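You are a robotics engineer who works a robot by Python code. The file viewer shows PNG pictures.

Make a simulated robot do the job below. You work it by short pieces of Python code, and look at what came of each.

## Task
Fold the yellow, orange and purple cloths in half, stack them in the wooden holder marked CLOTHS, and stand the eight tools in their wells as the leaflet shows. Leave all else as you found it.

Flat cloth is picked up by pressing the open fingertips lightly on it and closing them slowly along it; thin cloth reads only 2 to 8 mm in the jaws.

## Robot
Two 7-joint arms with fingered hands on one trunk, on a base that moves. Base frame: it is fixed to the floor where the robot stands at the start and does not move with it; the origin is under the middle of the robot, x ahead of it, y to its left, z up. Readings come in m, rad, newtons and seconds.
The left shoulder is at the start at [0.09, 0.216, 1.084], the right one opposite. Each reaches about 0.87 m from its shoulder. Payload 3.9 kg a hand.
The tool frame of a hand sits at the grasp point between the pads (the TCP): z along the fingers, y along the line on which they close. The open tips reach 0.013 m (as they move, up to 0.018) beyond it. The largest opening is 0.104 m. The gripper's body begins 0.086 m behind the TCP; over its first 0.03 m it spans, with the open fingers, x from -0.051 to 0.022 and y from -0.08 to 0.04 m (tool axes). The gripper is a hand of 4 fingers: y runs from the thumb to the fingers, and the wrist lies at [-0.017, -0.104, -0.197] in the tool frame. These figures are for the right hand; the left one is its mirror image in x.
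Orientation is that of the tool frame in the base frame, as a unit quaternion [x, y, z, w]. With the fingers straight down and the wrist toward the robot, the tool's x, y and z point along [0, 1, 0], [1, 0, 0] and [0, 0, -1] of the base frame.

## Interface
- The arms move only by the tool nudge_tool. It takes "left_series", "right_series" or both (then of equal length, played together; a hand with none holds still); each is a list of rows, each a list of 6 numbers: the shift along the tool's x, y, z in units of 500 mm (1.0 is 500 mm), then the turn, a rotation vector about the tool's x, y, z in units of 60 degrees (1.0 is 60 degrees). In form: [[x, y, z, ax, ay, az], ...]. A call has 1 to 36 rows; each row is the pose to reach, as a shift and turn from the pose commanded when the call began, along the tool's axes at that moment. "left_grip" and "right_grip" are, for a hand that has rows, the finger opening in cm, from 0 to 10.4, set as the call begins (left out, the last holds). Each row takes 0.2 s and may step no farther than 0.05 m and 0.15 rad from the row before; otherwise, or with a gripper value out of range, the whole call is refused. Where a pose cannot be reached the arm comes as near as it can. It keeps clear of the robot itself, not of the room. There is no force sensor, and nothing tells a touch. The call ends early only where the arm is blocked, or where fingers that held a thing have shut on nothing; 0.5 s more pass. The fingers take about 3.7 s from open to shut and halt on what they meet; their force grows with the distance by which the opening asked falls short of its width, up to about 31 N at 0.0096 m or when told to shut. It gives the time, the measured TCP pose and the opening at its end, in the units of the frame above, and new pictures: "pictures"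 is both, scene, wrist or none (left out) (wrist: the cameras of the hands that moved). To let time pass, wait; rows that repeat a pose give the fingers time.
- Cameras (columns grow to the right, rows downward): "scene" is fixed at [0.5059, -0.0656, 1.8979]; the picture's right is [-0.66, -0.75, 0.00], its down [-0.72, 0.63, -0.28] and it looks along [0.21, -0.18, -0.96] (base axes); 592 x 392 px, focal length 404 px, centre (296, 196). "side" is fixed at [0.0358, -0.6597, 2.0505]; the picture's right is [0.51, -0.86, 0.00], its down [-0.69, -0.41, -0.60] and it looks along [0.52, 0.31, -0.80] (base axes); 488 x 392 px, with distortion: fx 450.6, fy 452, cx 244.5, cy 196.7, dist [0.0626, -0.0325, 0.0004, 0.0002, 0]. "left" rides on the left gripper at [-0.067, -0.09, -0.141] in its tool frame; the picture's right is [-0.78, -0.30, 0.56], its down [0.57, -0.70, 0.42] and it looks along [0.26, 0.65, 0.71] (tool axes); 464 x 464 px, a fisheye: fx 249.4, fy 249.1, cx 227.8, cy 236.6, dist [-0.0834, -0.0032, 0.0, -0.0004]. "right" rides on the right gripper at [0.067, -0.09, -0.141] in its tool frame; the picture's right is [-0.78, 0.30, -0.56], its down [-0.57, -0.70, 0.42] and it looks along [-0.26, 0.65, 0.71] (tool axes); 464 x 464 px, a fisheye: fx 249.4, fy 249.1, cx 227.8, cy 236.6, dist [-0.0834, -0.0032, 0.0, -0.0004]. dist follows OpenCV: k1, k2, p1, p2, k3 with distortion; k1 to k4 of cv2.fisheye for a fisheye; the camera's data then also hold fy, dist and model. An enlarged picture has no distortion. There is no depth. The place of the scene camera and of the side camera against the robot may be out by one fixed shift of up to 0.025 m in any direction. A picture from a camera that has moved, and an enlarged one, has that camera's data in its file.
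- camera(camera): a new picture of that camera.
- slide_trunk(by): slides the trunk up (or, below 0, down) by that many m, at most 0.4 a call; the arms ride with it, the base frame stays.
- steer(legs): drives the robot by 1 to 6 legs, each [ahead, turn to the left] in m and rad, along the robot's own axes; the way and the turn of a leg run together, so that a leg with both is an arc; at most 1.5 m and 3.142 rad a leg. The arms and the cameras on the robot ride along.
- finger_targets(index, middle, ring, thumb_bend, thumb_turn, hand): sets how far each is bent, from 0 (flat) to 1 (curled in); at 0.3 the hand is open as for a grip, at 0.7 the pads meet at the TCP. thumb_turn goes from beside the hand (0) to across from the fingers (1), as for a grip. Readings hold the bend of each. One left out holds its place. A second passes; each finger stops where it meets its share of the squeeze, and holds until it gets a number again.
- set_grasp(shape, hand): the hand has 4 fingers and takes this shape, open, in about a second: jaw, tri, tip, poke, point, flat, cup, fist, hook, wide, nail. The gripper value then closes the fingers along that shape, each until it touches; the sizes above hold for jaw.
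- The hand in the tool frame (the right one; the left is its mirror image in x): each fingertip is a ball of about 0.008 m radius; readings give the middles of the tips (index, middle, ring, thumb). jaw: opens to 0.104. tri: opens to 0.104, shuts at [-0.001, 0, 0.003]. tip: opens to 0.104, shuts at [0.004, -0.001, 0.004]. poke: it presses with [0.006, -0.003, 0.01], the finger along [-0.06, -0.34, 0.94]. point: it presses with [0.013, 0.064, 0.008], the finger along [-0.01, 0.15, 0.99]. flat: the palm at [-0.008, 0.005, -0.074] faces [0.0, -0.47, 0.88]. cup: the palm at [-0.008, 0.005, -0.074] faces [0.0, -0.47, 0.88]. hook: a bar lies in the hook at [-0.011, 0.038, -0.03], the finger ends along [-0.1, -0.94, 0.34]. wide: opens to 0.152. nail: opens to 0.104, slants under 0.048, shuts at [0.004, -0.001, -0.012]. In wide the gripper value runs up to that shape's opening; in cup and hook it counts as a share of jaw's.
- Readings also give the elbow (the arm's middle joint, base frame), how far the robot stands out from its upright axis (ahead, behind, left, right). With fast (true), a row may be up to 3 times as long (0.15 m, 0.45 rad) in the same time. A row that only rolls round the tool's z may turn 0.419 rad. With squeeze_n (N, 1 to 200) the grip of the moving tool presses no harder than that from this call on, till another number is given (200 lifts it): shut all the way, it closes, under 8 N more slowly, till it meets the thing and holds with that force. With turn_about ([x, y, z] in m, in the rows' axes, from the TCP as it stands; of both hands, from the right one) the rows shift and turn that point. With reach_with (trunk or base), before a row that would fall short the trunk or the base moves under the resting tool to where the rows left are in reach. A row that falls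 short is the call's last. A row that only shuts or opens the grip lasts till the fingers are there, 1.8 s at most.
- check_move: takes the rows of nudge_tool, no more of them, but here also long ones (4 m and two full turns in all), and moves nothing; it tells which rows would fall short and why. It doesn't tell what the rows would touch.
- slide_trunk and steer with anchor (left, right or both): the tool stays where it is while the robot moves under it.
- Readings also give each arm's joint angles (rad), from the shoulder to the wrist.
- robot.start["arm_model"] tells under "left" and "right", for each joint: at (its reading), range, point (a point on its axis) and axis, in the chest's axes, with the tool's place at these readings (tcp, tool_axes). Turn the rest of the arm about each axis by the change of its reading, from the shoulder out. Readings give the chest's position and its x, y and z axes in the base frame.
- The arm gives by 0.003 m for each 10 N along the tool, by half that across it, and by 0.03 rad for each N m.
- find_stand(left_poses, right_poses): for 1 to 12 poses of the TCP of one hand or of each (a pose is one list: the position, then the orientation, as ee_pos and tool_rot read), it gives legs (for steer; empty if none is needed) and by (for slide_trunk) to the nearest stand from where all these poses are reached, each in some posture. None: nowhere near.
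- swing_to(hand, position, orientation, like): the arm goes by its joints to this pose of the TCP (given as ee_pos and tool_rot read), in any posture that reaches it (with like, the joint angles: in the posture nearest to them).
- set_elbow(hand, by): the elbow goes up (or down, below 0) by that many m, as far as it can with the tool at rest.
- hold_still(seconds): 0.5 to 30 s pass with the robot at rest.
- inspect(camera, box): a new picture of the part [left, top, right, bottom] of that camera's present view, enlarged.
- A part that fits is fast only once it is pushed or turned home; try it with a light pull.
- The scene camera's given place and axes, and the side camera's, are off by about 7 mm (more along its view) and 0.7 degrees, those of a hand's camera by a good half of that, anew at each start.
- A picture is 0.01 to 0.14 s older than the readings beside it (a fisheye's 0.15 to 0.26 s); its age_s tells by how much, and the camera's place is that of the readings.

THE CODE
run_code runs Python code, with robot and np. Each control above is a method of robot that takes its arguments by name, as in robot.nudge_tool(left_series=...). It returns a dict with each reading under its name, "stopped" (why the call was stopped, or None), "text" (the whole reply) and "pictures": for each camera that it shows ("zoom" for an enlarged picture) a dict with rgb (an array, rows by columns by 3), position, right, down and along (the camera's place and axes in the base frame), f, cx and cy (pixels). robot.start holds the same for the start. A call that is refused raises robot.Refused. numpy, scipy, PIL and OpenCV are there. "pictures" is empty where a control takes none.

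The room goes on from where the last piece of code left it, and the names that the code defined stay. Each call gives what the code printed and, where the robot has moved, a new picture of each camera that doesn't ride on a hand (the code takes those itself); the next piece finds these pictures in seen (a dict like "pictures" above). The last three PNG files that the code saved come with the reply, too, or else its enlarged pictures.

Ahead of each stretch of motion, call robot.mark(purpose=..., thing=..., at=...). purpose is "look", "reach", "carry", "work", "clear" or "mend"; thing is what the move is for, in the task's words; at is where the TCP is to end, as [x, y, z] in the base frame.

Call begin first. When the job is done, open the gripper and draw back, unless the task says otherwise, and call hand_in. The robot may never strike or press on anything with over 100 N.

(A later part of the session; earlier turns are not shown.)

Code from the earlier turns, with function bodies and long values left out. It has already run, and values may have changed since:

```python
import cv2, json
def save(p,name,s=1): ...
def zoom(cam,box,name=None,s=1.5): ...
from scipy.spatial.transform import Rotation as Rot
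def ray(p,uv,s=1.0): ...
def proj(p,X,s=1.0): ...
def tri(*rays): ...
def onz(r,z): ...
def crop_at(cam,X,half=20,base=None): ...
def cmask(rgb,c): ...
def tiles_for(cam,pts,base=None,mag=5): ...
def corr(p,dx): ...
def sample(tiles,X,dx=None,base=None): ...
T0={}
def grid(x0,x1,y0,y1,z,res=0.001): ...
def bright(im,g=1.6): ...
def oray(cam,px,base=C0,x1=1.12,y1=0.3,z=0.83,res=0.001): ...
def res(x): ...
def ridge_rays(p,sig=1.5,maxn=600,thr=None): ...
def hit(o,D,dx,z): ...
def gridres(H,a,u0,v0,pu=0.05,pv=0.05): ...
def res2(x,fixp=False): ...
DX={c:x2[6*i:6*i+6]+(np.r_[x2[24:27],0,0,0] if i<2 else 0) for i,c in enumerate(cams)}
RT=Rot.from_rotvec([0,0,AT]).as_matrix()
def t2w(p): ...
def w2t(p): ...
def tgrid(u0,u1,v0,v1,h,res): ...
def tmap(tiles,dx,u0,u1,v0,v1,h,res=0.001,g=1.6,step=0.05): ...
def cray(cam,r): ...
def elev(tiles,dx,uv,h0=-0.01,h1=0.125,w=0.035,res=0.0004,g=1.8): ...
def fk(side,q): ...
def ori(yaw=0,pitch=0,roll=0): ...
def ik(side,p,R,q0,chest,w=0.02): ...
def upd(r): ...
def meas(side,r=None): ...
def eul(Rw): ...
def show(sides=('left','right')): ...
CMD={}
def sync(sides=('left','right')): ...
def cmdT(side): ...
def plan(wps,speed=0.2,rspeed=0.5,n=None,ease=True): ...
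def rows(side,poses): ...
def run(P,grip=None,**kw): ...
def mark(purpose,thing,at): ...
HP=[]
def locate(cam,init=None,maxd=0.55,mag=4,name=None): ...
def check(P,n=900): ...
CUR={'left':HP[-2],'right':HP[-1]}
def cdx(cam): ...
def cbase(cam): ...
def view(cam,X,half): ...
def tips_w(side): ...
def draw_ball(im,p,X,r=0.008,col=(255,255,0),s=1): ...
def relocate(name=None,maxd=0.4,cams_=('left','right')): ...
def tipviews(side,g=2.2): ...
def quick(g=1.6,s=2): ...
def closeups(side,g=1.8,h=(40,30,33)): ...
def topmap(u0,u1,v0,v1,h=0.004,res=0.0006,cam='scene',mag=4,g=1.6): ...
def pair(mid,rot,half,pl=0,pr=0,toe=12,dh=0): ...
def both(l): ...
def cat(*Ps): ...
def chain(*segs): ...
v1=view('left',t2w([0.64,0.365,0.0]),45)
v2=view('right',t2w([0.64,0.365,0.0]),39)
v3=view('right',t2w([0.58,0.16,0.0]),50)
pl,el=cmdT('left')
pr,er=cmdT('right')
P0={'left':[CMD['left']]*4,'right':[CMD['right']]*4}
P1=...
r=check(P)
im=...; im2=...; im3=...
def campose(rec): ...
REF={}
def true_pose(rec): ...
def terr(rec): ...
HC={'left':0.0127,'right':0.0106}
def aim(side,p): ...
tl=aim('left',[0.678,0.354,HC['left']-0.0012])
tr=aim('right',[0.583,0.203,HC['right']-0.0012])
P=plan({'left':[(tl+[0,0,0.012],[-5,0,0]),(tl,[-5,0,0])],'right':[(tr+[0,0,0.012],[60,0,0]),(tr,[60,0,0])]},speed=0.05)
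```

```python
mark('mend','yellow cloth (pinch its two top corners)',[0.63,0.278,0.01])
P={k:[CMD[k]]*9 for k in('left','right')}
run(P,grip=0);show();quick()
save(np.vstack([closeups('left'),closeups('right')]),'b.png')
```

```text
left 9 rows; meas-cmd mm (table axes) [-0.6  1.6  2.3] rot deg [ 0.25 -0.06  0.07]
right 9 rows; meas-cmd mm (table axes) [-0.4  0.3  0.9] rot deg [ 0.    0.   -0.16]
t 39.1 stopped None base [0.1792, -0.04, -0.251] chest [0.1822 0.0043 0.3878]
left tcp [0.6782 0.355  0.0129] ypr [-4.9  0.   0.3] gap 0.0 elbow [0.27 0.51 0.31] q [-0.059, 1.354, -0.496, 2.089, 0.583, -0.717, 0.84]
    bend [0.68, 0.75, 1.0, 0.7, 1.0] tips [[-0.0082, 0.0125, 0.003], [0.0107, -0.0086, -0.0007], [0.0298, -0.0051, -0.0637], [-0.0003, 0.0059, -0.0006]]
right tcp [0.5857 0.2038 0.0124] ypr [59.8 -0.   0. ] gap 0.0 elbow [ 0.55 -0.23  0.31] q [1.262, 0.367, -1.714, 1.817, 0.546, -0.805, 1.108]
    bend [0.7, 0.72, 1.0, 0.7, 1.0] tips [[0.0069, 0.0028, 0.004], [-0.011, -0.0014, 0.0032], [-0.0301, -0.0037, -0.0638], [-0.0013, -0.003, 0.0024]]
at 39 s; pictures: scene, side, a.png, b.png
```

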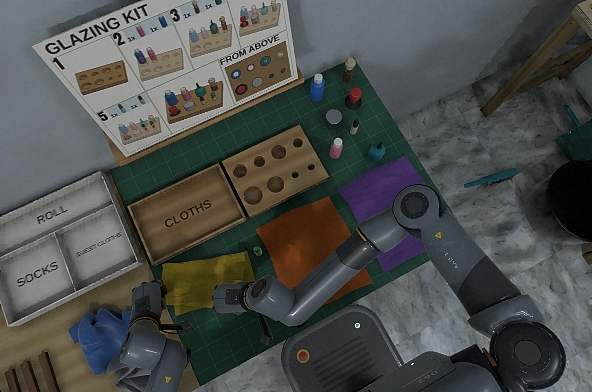

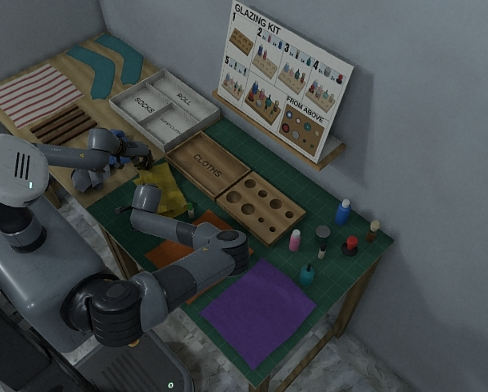

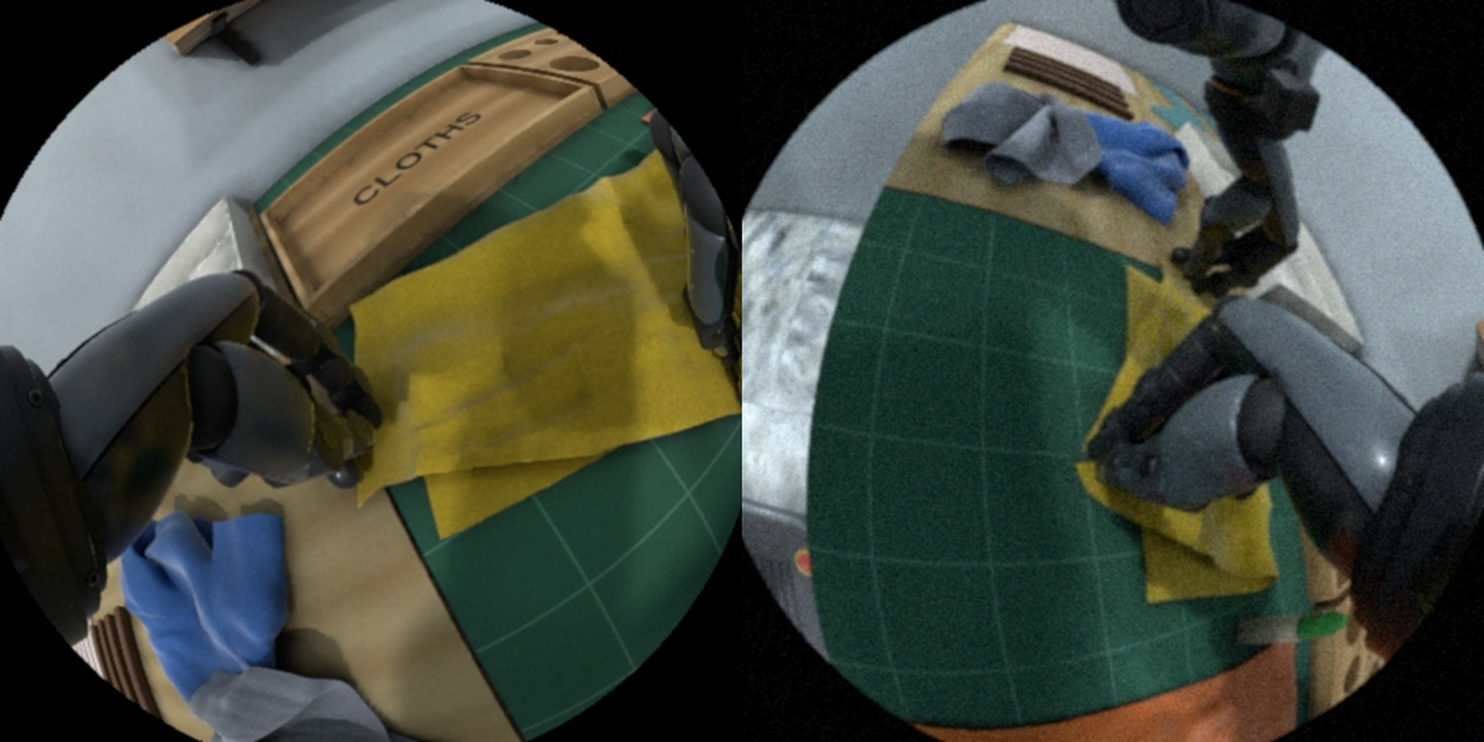

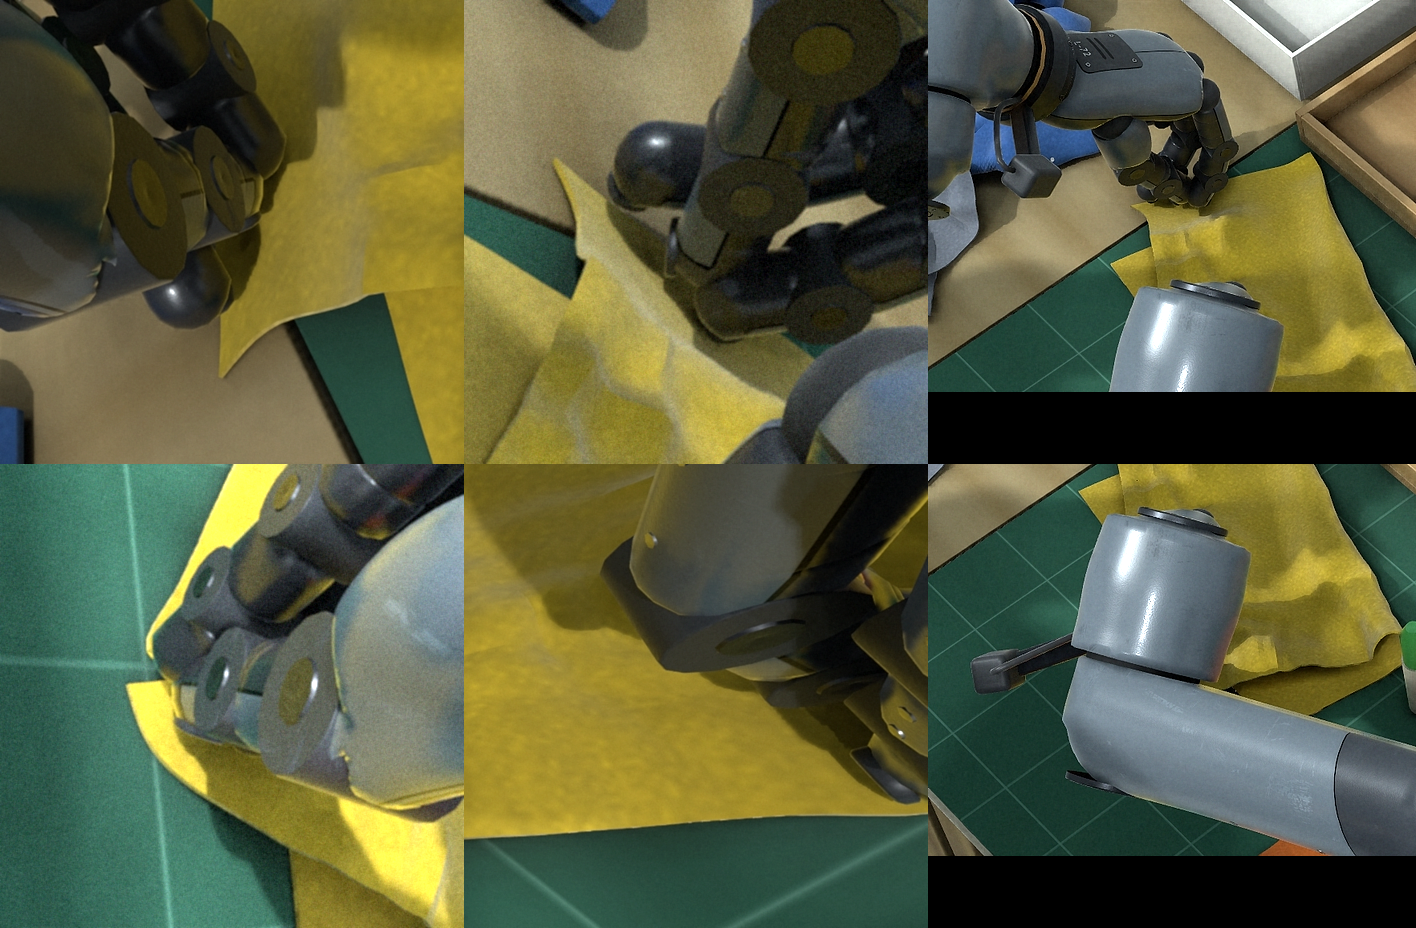

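```python
mark('mend','yellow cloth (lift the corners a little)',[0.63,0.278,0.033])
pl,el=cmdT('left');pr,er=cmdT('right')
P=plan({'left':[(pl+[0,0,0.022],el)],'right':[(pr+[0,0,0.022],er)]},speed=0.04)
run(P);show();quick();relocate('liftY3',0.4)
save(np.vstack([closeups('left'),closeups('right')]),'b.png')
```

```text
left 4 rows; meas-cmd mm (table axes) [-0.3  1.5  1.2] rot deg [ 0.4   0.11 -0.09]
right 4 rows; meas-cmd mm (table axes) [-0.1  0.6  0.2] rot deg [ 0.    0.   -0.31]
t 40.4 stopped None base [0.1792, -0.04, -0.251] chest [0.1826 0.0045 0.3874]
left tcp [0.6784 0.355  0.0338] ypr [-5.1 -0.1  0.4] gap 0.001 elbow [0.27 0.51 0.33] q [-0.068, 1.412, -0.454, 2.135, 0.635, -0.733, 0.846]
    bend [0.65, 0.75, 1.0, 0.75, 1.0] tips [[-0.0081, 0.0157, 0.0036], [0.0111, -0.0053, -0.0022], [0.0304, -0.0045, -0.0655], [-0.0007, 0.0064, -0.0024]]
right tcp [0.5861 0.2041 0.0337] ypr [59.7 -0.   0. ] gap 0.0 elbow [ 0.55 -0.23  0.33] q [1.312, 0.389, -1.698, 1.864, 0.593, -0.822, 1.115]
    bend [0.69, 0.71, 0.98, 0.7, 1.0] tips [[0.007, 0.0065, 0.0057], [-0.0111, 0.0032, 0.0043], [-0.0296, -0.0076, -0.0578], [0.0001, -0.0053, 0.0032]]
left pts 3517 inl 0.97 dpos(table) mm [-2.   1.6 -4.3] drot(table) mrad [11.3 10.3  0.5] | tool axes [ 1.4 -2.1  4.3] [11.2 10.4 -0.5] sd [0.1  0.06 0.05 0.32 0.52 0.1 ]
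right pts 4608 inl 1.00 dpos(table) mm [-8.1 -1.2  4.7] drot(table) mrad [-6.4  9.2 11.5] | tool axes [ 6.4 -5.1 -4.7] [ 10.1   4.7 -11.5] sd [0.05 0.04 0.04 0.18 0.25 0.09]
at 41 s; pictures: scene, side, a.png, b.png
```

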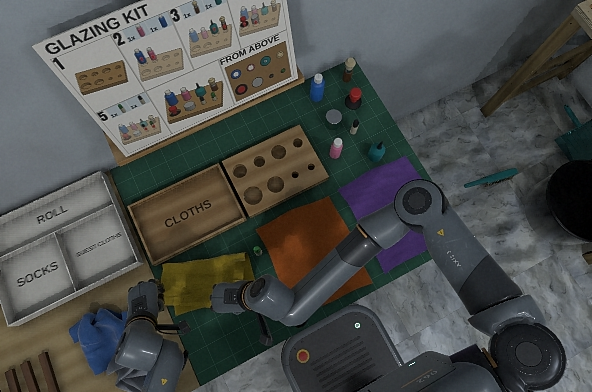

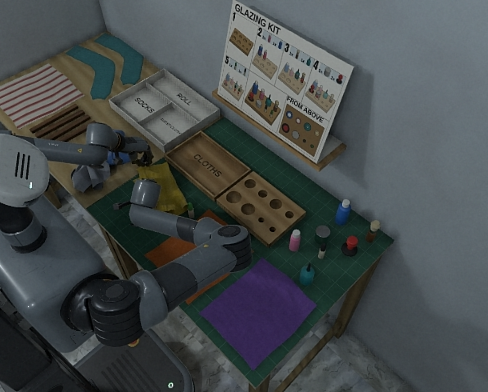

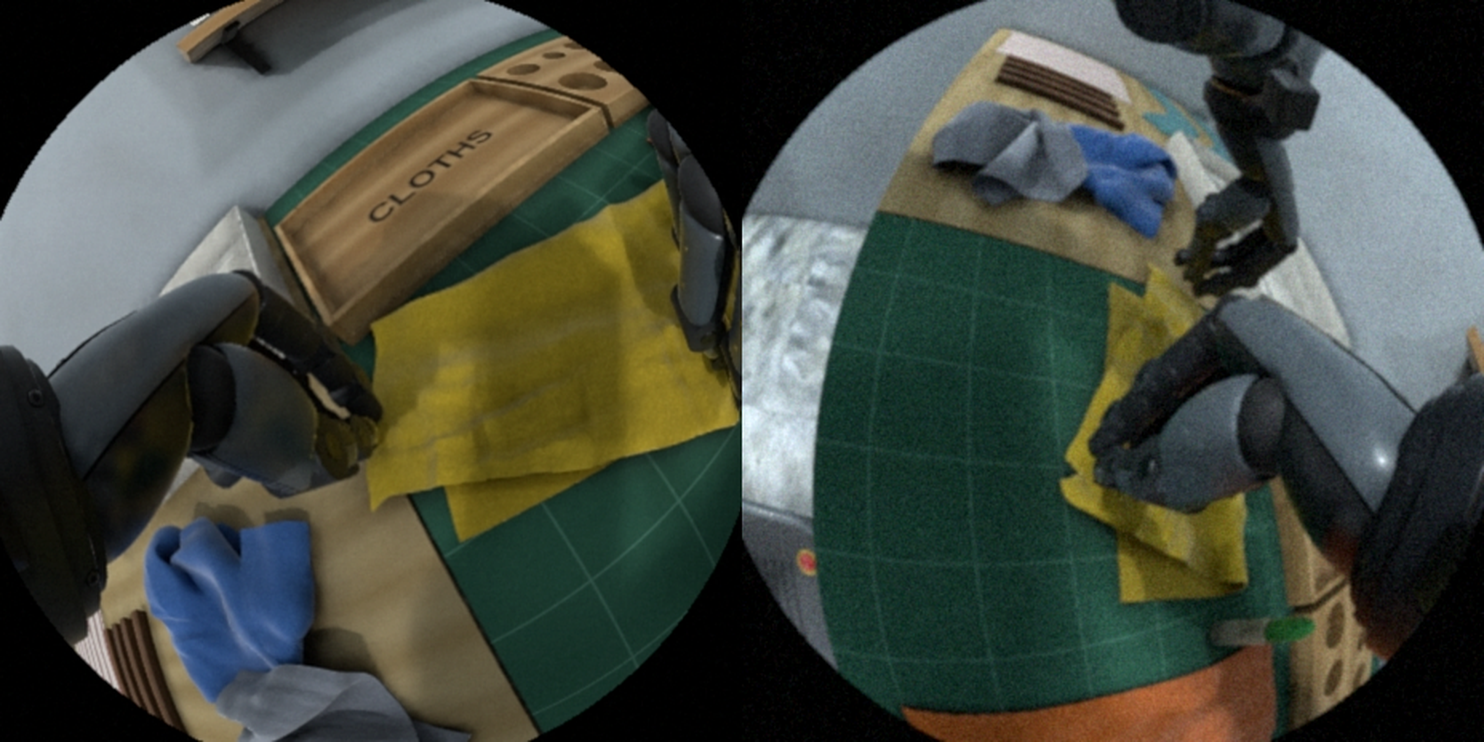

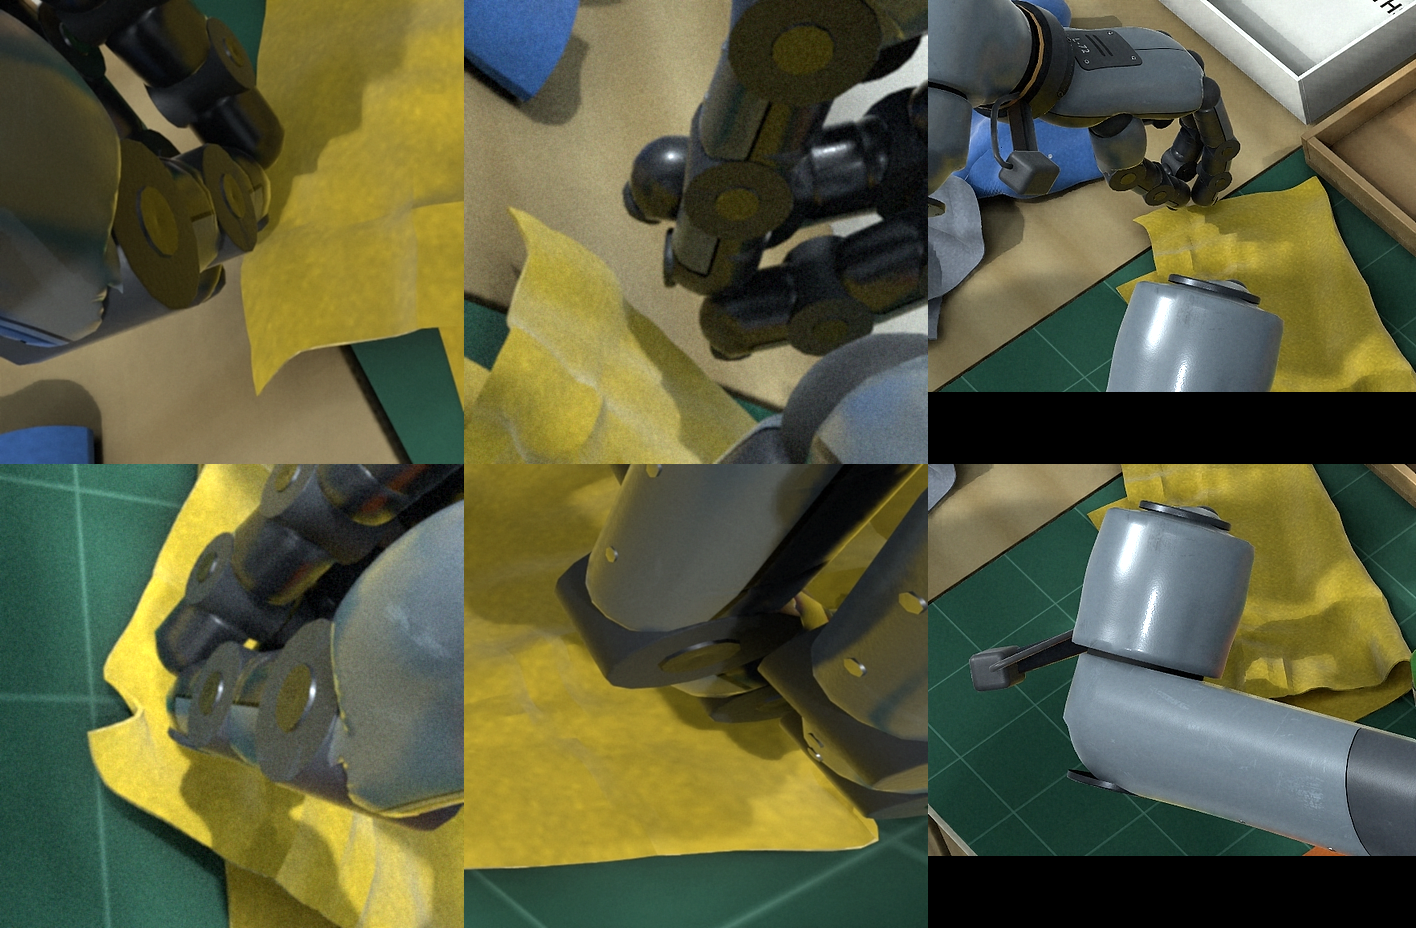

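```python
def maps4(u0,u1,v0,v1,h=0.004,res=0.0006,name='b.png',pts=()):
    ims=[tmap(CUR[c]['tiles'],CUR[c]['dx'],u0,u1,v0,v1,h,res) for c in('left','right')]+[topmap(u0,u1,v0,v1,h,res,cam=c)[0] for c in('scene','side')]
    for im in ims:
        for q in pts: cv2.circle(im,(int((v1-q[1])/res),int((u1-q[0])/res)),int(0.004/res),(255,0,0),1)
    save(np.vstack([np.hstack(ims[:2]),np.hstack(ims[2:])]),name)
def contacts(side,p,ypr,gap):
    s=1 if side=='right' else -1;y=gap/2+0.008
    return [np.array(p)+ori(*ypr)@np.array(t) for t in([0.0097*s,y,0.004],[-0.0108*s,y,0.004],[0,-y,0.003])]
pts=contacts('right',[0.593,0.217,0.01],[55,0,0],0.056)+contacts('left',[0.682,0.340,0.01],[-55,0,0],0.056)
maps4(0.5,0.78,0.08,0.45,pts=pts)
```

```text
at 41 s; pictures: b.png
```

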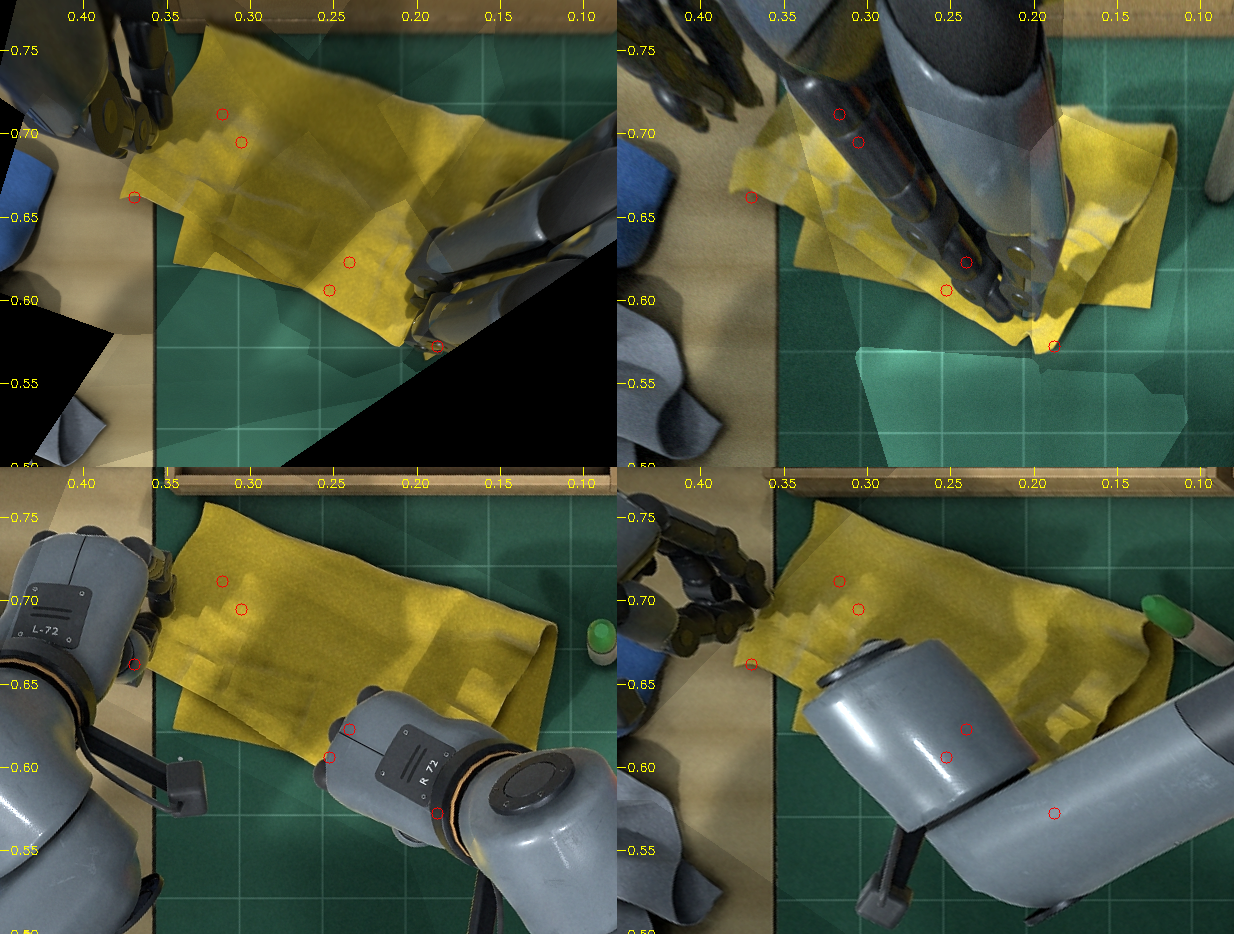

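```python
tr=aim('right',[0.606,0.2275,0.011-0.0016]);tl=aim('left',[0.690,0.3305,0.04])
mark('mend','yellow cloth (wider pinch at the right corner)',tr)
P=plan({'left':[([0.685,0.342,0.042],[-30,1,0]),([0.688,0.336,0.042],[-45,2,0]),(tl,[-55,2.5,0])],
        'right':[(tr+[-0.004,-0.004,0.025],[56,2,0]),(tr+[0,0,0.014],[55,2.5,0]),(tr,[55,2.5,0])]},speed=0.04,rspeed=0.45)
r=check(P)
if 'every row is in reach' in r['text']:
    run(P,grip=5.6);show();relocate('pressY4',0.4)
    for s_ in('left','right'): print(s_,'true',w2t(true_pose(CUR[s_])[0]))
    quick();save(np.vstack([closeups('left',h=(60,45,33)),closeups('right',h=(60,45,33))]),'b.png')
```

```text
check(13 rows): every row is in reach
left 13 rows; meas-cmd mm (table axes) [-0.1  0.6  1.6] rot deg [ 0.15 -0.2  -0.1 ]
right 13 rows; meas-cmd mm (table axes) [-0.3  0.6  2.1] rot deg [-0.18  0.17 -0.08]
t 43.6 stopped None base [0.1792, -0.04, -0.251] chest [0.1822 0.0043 0.3871]
left tcp [0.6908 0.3298 0.0412] ypr [-55.1   2.5   0.3] gap 0.0572 elbow [0.32 0.51 0.35] q [0.279, 1.456, -0.578, 1.916, 1.803, -0.73, -0.709]
    bend [0.48, 0.48, 0.95, 0.48, 1.0] tips [[-0.0099, 0.0362, 0.0042], [0.0106, 0.0358, 0.0031], [0.0304, -0.0075, -0.054], [0.0003, -0.0373, 0.0031]]
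right tcp [0.6077 0.2276 0.0136] ypr [54.9  2.3  0. ] gap 0.0559 elbow [ 0.55 -0.21  0.3 ] q [1.246, 0.293, -1.686, 1.709, 0.504, -0.82, 1.175]
    bend [0.48, 0.48, 0.95, 0.49, 1.0] tips [[0.0102, 0.0355, 0.0045], [-0.0109, 0.0358, 0.0041], [-0.03, -0.0069, -0.0548], [0.0001, -0.0376, 0.0031]]
left pts 3454 inl 0.98 dpos(table) mm [-0.4  2.6 -4. ] drot(table) mrad [ 4.6  7.4 10.5] | tool axes [ 1.2 -2.5  3.9] [  8.   -2.9 -10.7] sd [0.03 0.03 0.06 0.19 0.11 0.11]
right pts 4575 inl 1.00 dpos(table) mm [-8.4 -0.5  4.5] drot(table) mrad [-5.5  8.  11.4] | tool axes [ 6.6 -5.1 -4.7] [  9.2   3.8 -11.3] sd [0.04 0.04 0.02 0.18 0.24 0.1 ]
left true [0.6889 0.3297 0.0402]
right true [0.6059 0.228  0.0115]
at 44 s; pictures: scene, side, a.png, b.png
```

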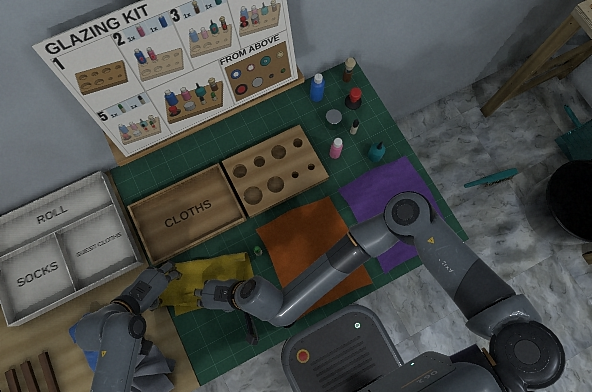

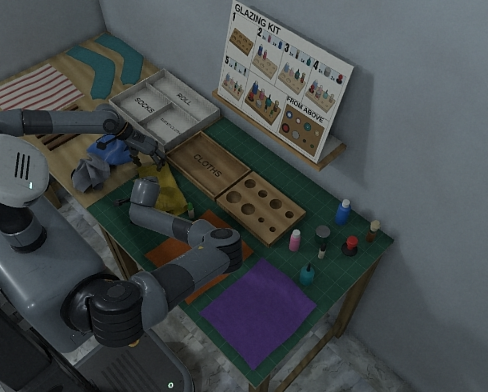

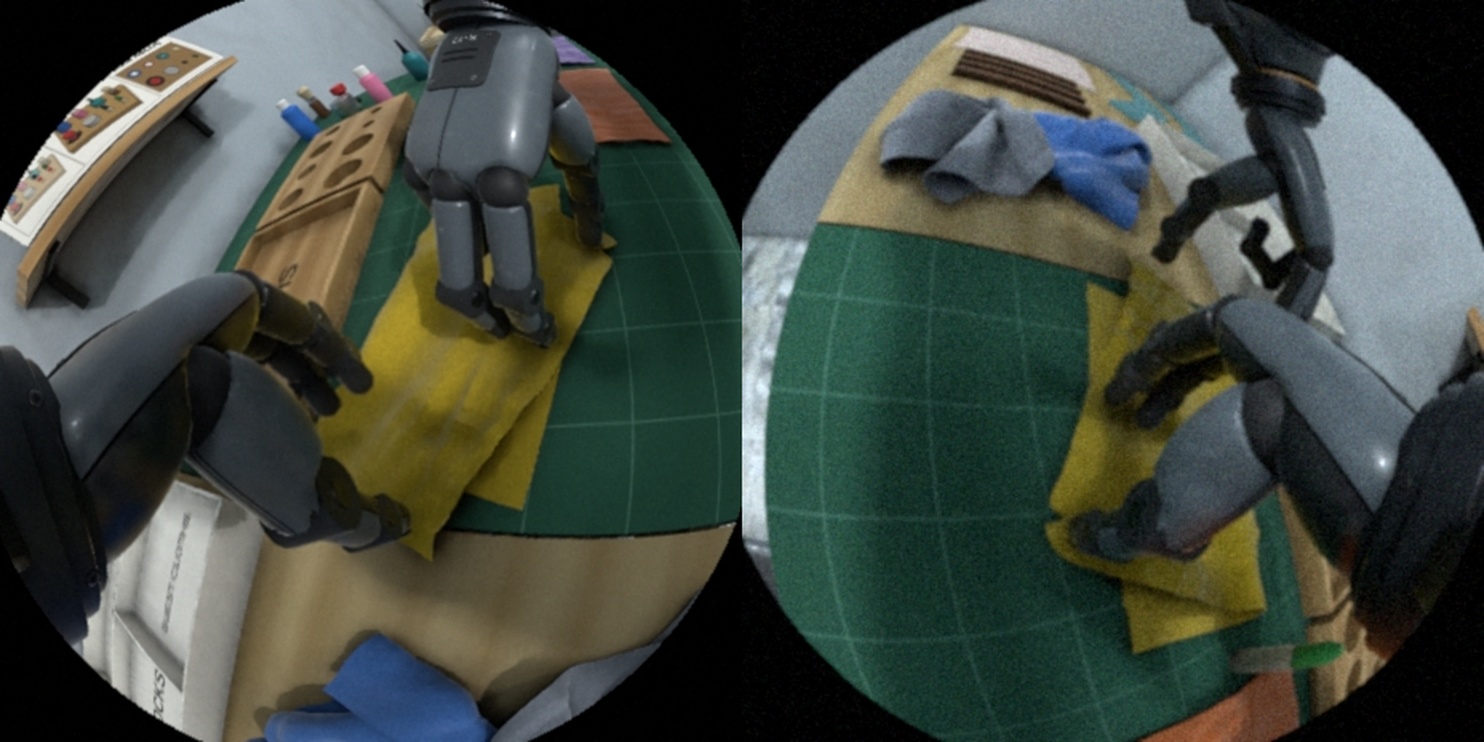

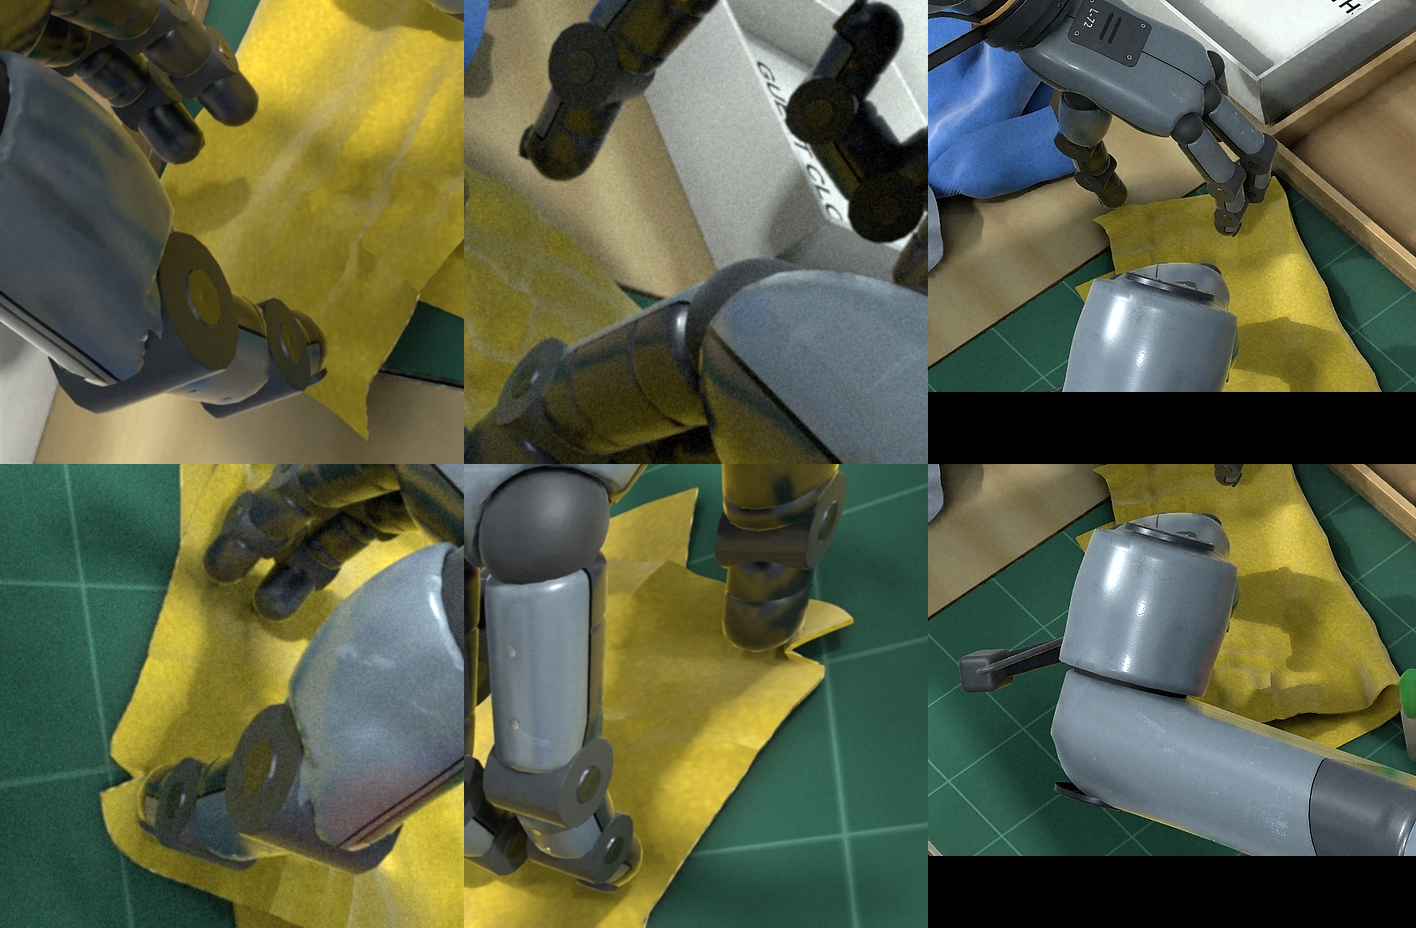

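```python
mark('mend','yellow cloth (pinch the right corner)',cmdT('right')[0])
run({'right':[CMD['right']]},grip=2.4);show(['right'])
c1=closeups('right',h=(45,40,33))
run({'right':[CMD['right']]},grip=0);show(['right'])
c2=closeups('right',h=(45,40,33))
save(np.vstack([c1,c2]),'b.png');quick()
```

```text
right 1 rows; meas-cmd mm (table axes) [-0.   0.9  1.1] rot deg [-0.18  0.17 -0.08]
t 44.9 stopped None base [0.1792, -0.04, -0.251] chest [0.1826 0.0045 0.387 ]
right tcp [0.6081 0.2279 0.0126] ypr [54.9  2.3  0. ] gap 0.0182 elbow [ 0.55 -0.21  0.3 ] q [1.243, 0.293, -1.688, 1.709, 0.501, -0.819, 1.176]
    bend [0.7, 0.71, 0.98, 0.63, 1.0] tips [[0.009, 0.0107, 0.0012], [-0.0117, 0.0094, 0.0006], [-0.0296, -0.0073, -0.0585], [0.0009, -0.0058, -0.0021]]
right 1 rows; meas-cmd mm (table axes) [0.4 0.5 1.5] rot deg [-0.09  0.04 -0.19]
t 46.6 stopped None base [0.1792, -0.04, -0.251] chest [0.1825 0.0043 0.387 ]
right tcp [0.6085 0.2275 0.013 ] ypr [54.8  2.4 -0. ] gap 0.0018 elbow [ 0.54 -0.21  0.3 ] q [1.243, 0.293, -1.688, 1.709, 0.499, -0.819, 1.178]
    bend [0.71, 0.71, 1.0, 0.67, 1.0] tips [[0.0062, 0.0063, 0.0033], [-0.011, 0.0044, 0.0018], [-0.0302, -0.0048, -0.0633], [-0.001, -0.0086, 0.0007]]
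at 47 s; pictures: scene, side, b.png, a.png
```

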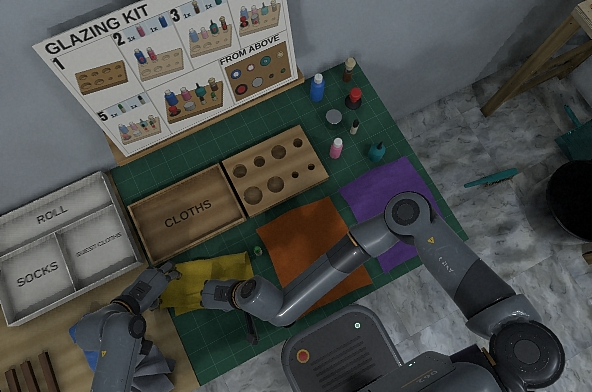

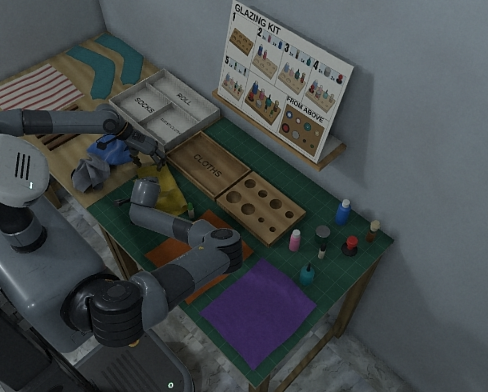

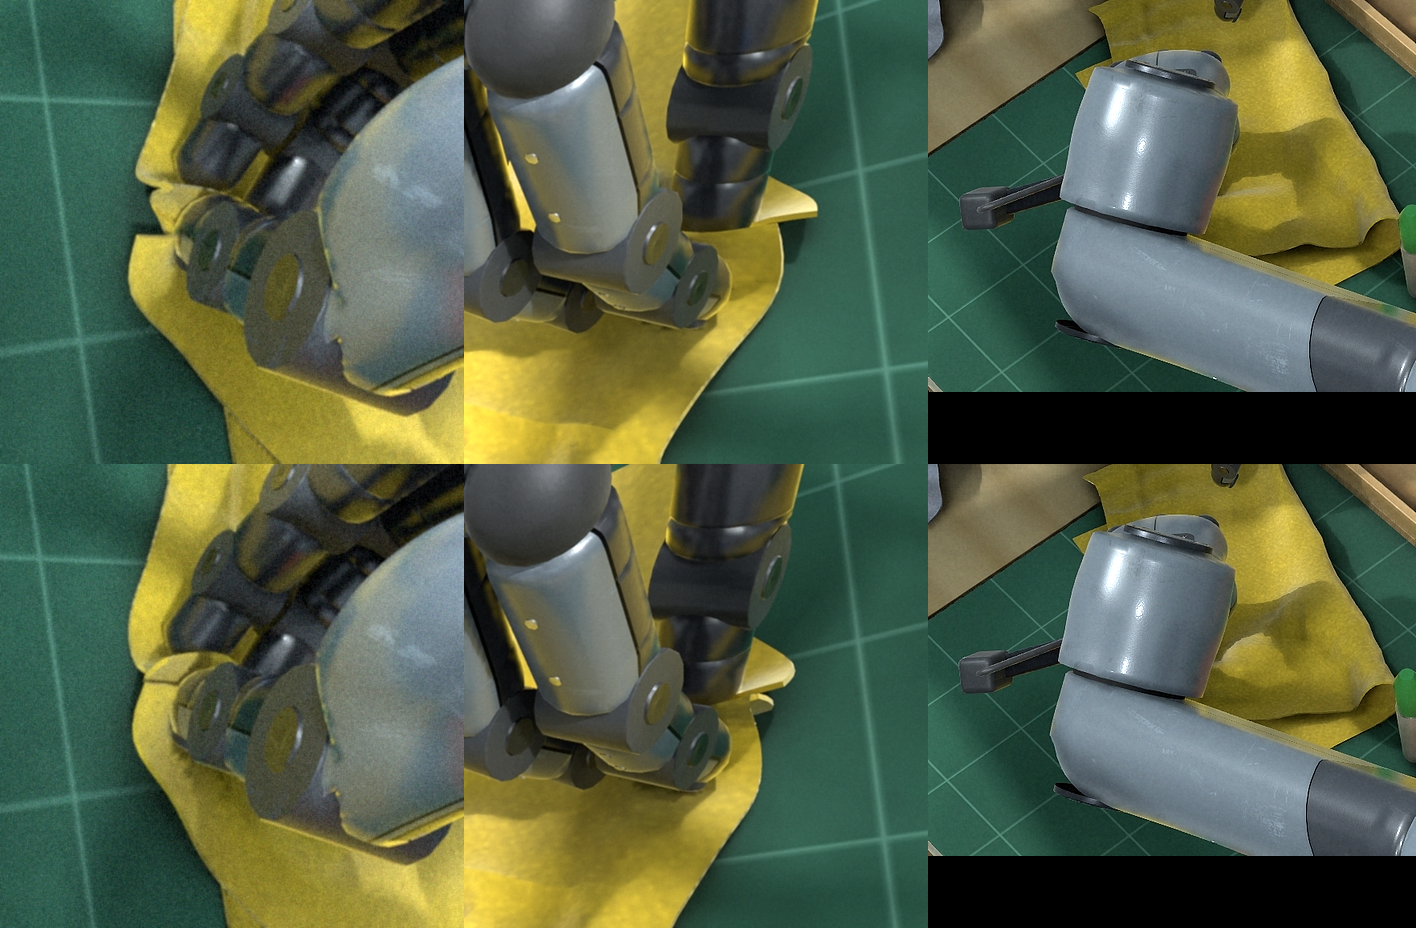

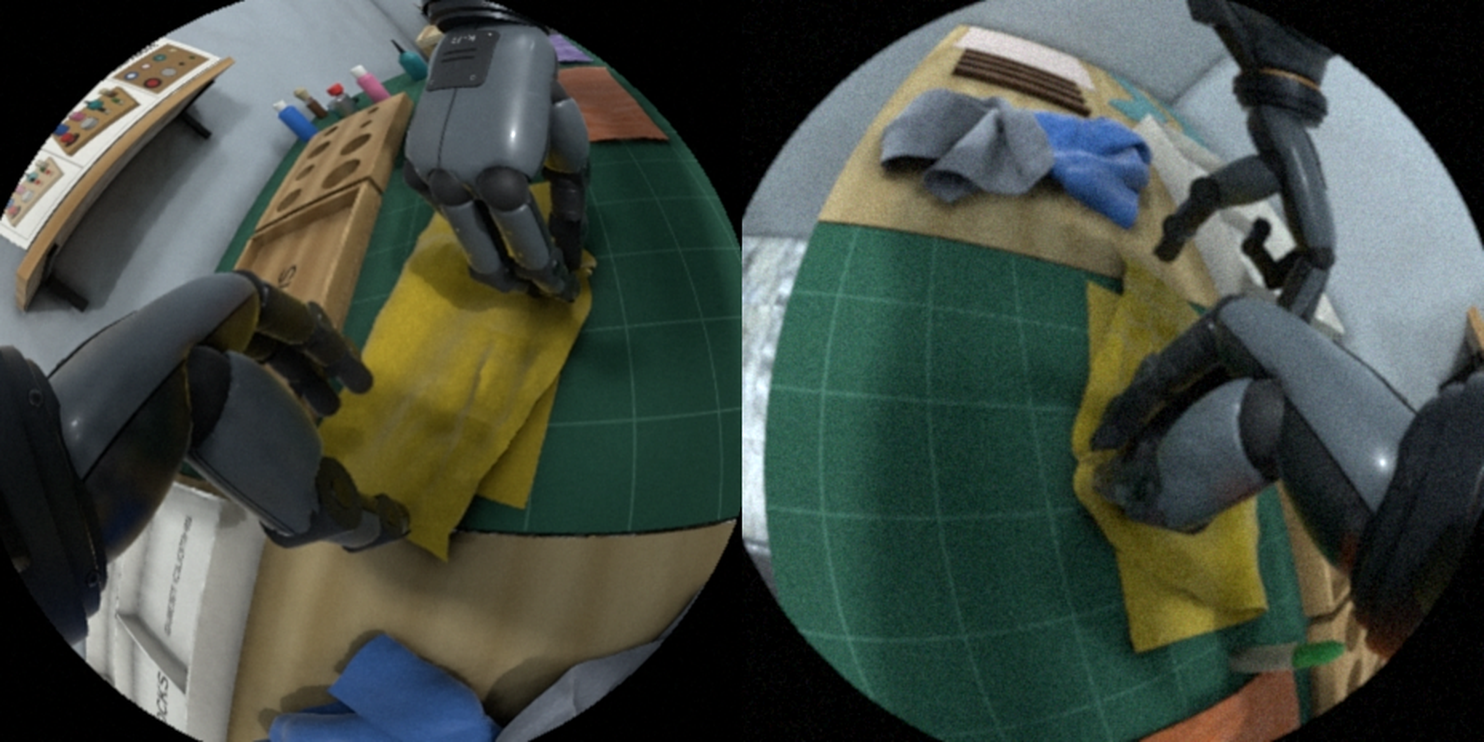

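```python
tl=aim('left',[0.690,0.3305,0.0131-0.0012]);pr,er=cmdT('right')
mark('mend','yellow cloth (wider pinch at the left corner)',tl)
P=plan({'left':[(tl+[0,0,0.01],[-55,2.5,0]),(tl,[-55,2.5,0])],'right':[(pr+[0.001,0.002,0.012],er),(pr+[0.002,0.004,0.02],er)]},speed=0.035)
run(P);show();relocate('pressY5',0.4)
for s_ in('left','right'): print(s_,'true',w2t(true_pose(CUR[s_])[0]))
quick();save(np.vstack([closeups('left',h=(60,45,33)),closeups('right',h=(45,45,33))]),'b.png')
```

```text
left 6 rows; meas-cmd mm (table axes) [0.1 1.  3.1] rot deg [ 0.36 -0.1   0.12]
right 6 rows; meas-cmd mm (table axes) [-1.2  0.1  1.1] rot deg [ 0.05  0.13 -0.08]
t 48.4 stopped None base [0.1792, -0.04, -0.251] chest [0.182  0.0042 0.3881]
left tcp [0.6921 0.331  0.0144] ypr [-54.9   2.3   0.3] gap 0.0572 elbow [0.32 0.51 0.33] q [0.279, 1.393, -0.614, 1.866, 1.758, -0.716, -0.731]
    bend [0.48, 0.48, 0.95, 0.48, 1.0] tips [[-0.0099, 0.0362, 0.0042], [0.0106, 0.0358, 0.0031], [0.0304, -0.0075, -0.054], [0.0003, -0.0373, 0.0031]]
right tcp [0.6089 0.2311 0.0326] ypr [54.9  2.5  0.1] gap 0.0 elbow [ 0.55 -0.21  0.31] q [1.285, 0.3, -1.67, 1.735, 0.545, -0.836, 1.175]
    bend [0.7, 0.71, 1.0, 0.68, 1.0] tips [[0.0072, 0.0044, 0.0037], [-0.0109, 0.0022, 0.0034], [-0.0306, -0.004, -0.0644], [-0.0015, -0.0088, 0.002]]
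left pts 3528 inl 0.98 dpos(table) mm [-0.1  2.8 -3.9] drot(table) mrad [9.4 3.8 0.5] | tool axes [ 1.5 -2.5  3.8] [ 9.8  2.3 -0.4] sd [0.03 0.02 0.05 0.15 0.09 0.11]
right pts 4201 inl 1.00 dpos(table) mm [-8.2 -0.5  4.2] drot(table) mrad [-7.8  8.9 11.1] | tool axes [ 6.4 -4.9 -4.4] [ 11.5   3.3 -10.9] sd [0.04 0.05 0.03 0.23 0.24 0.1 ]
left true [0.6908 0.3306 0.0137]
right true [0.6069 0.2311 0.0299]
at 48 s; pictures: scene, side, a.png, b.png
```

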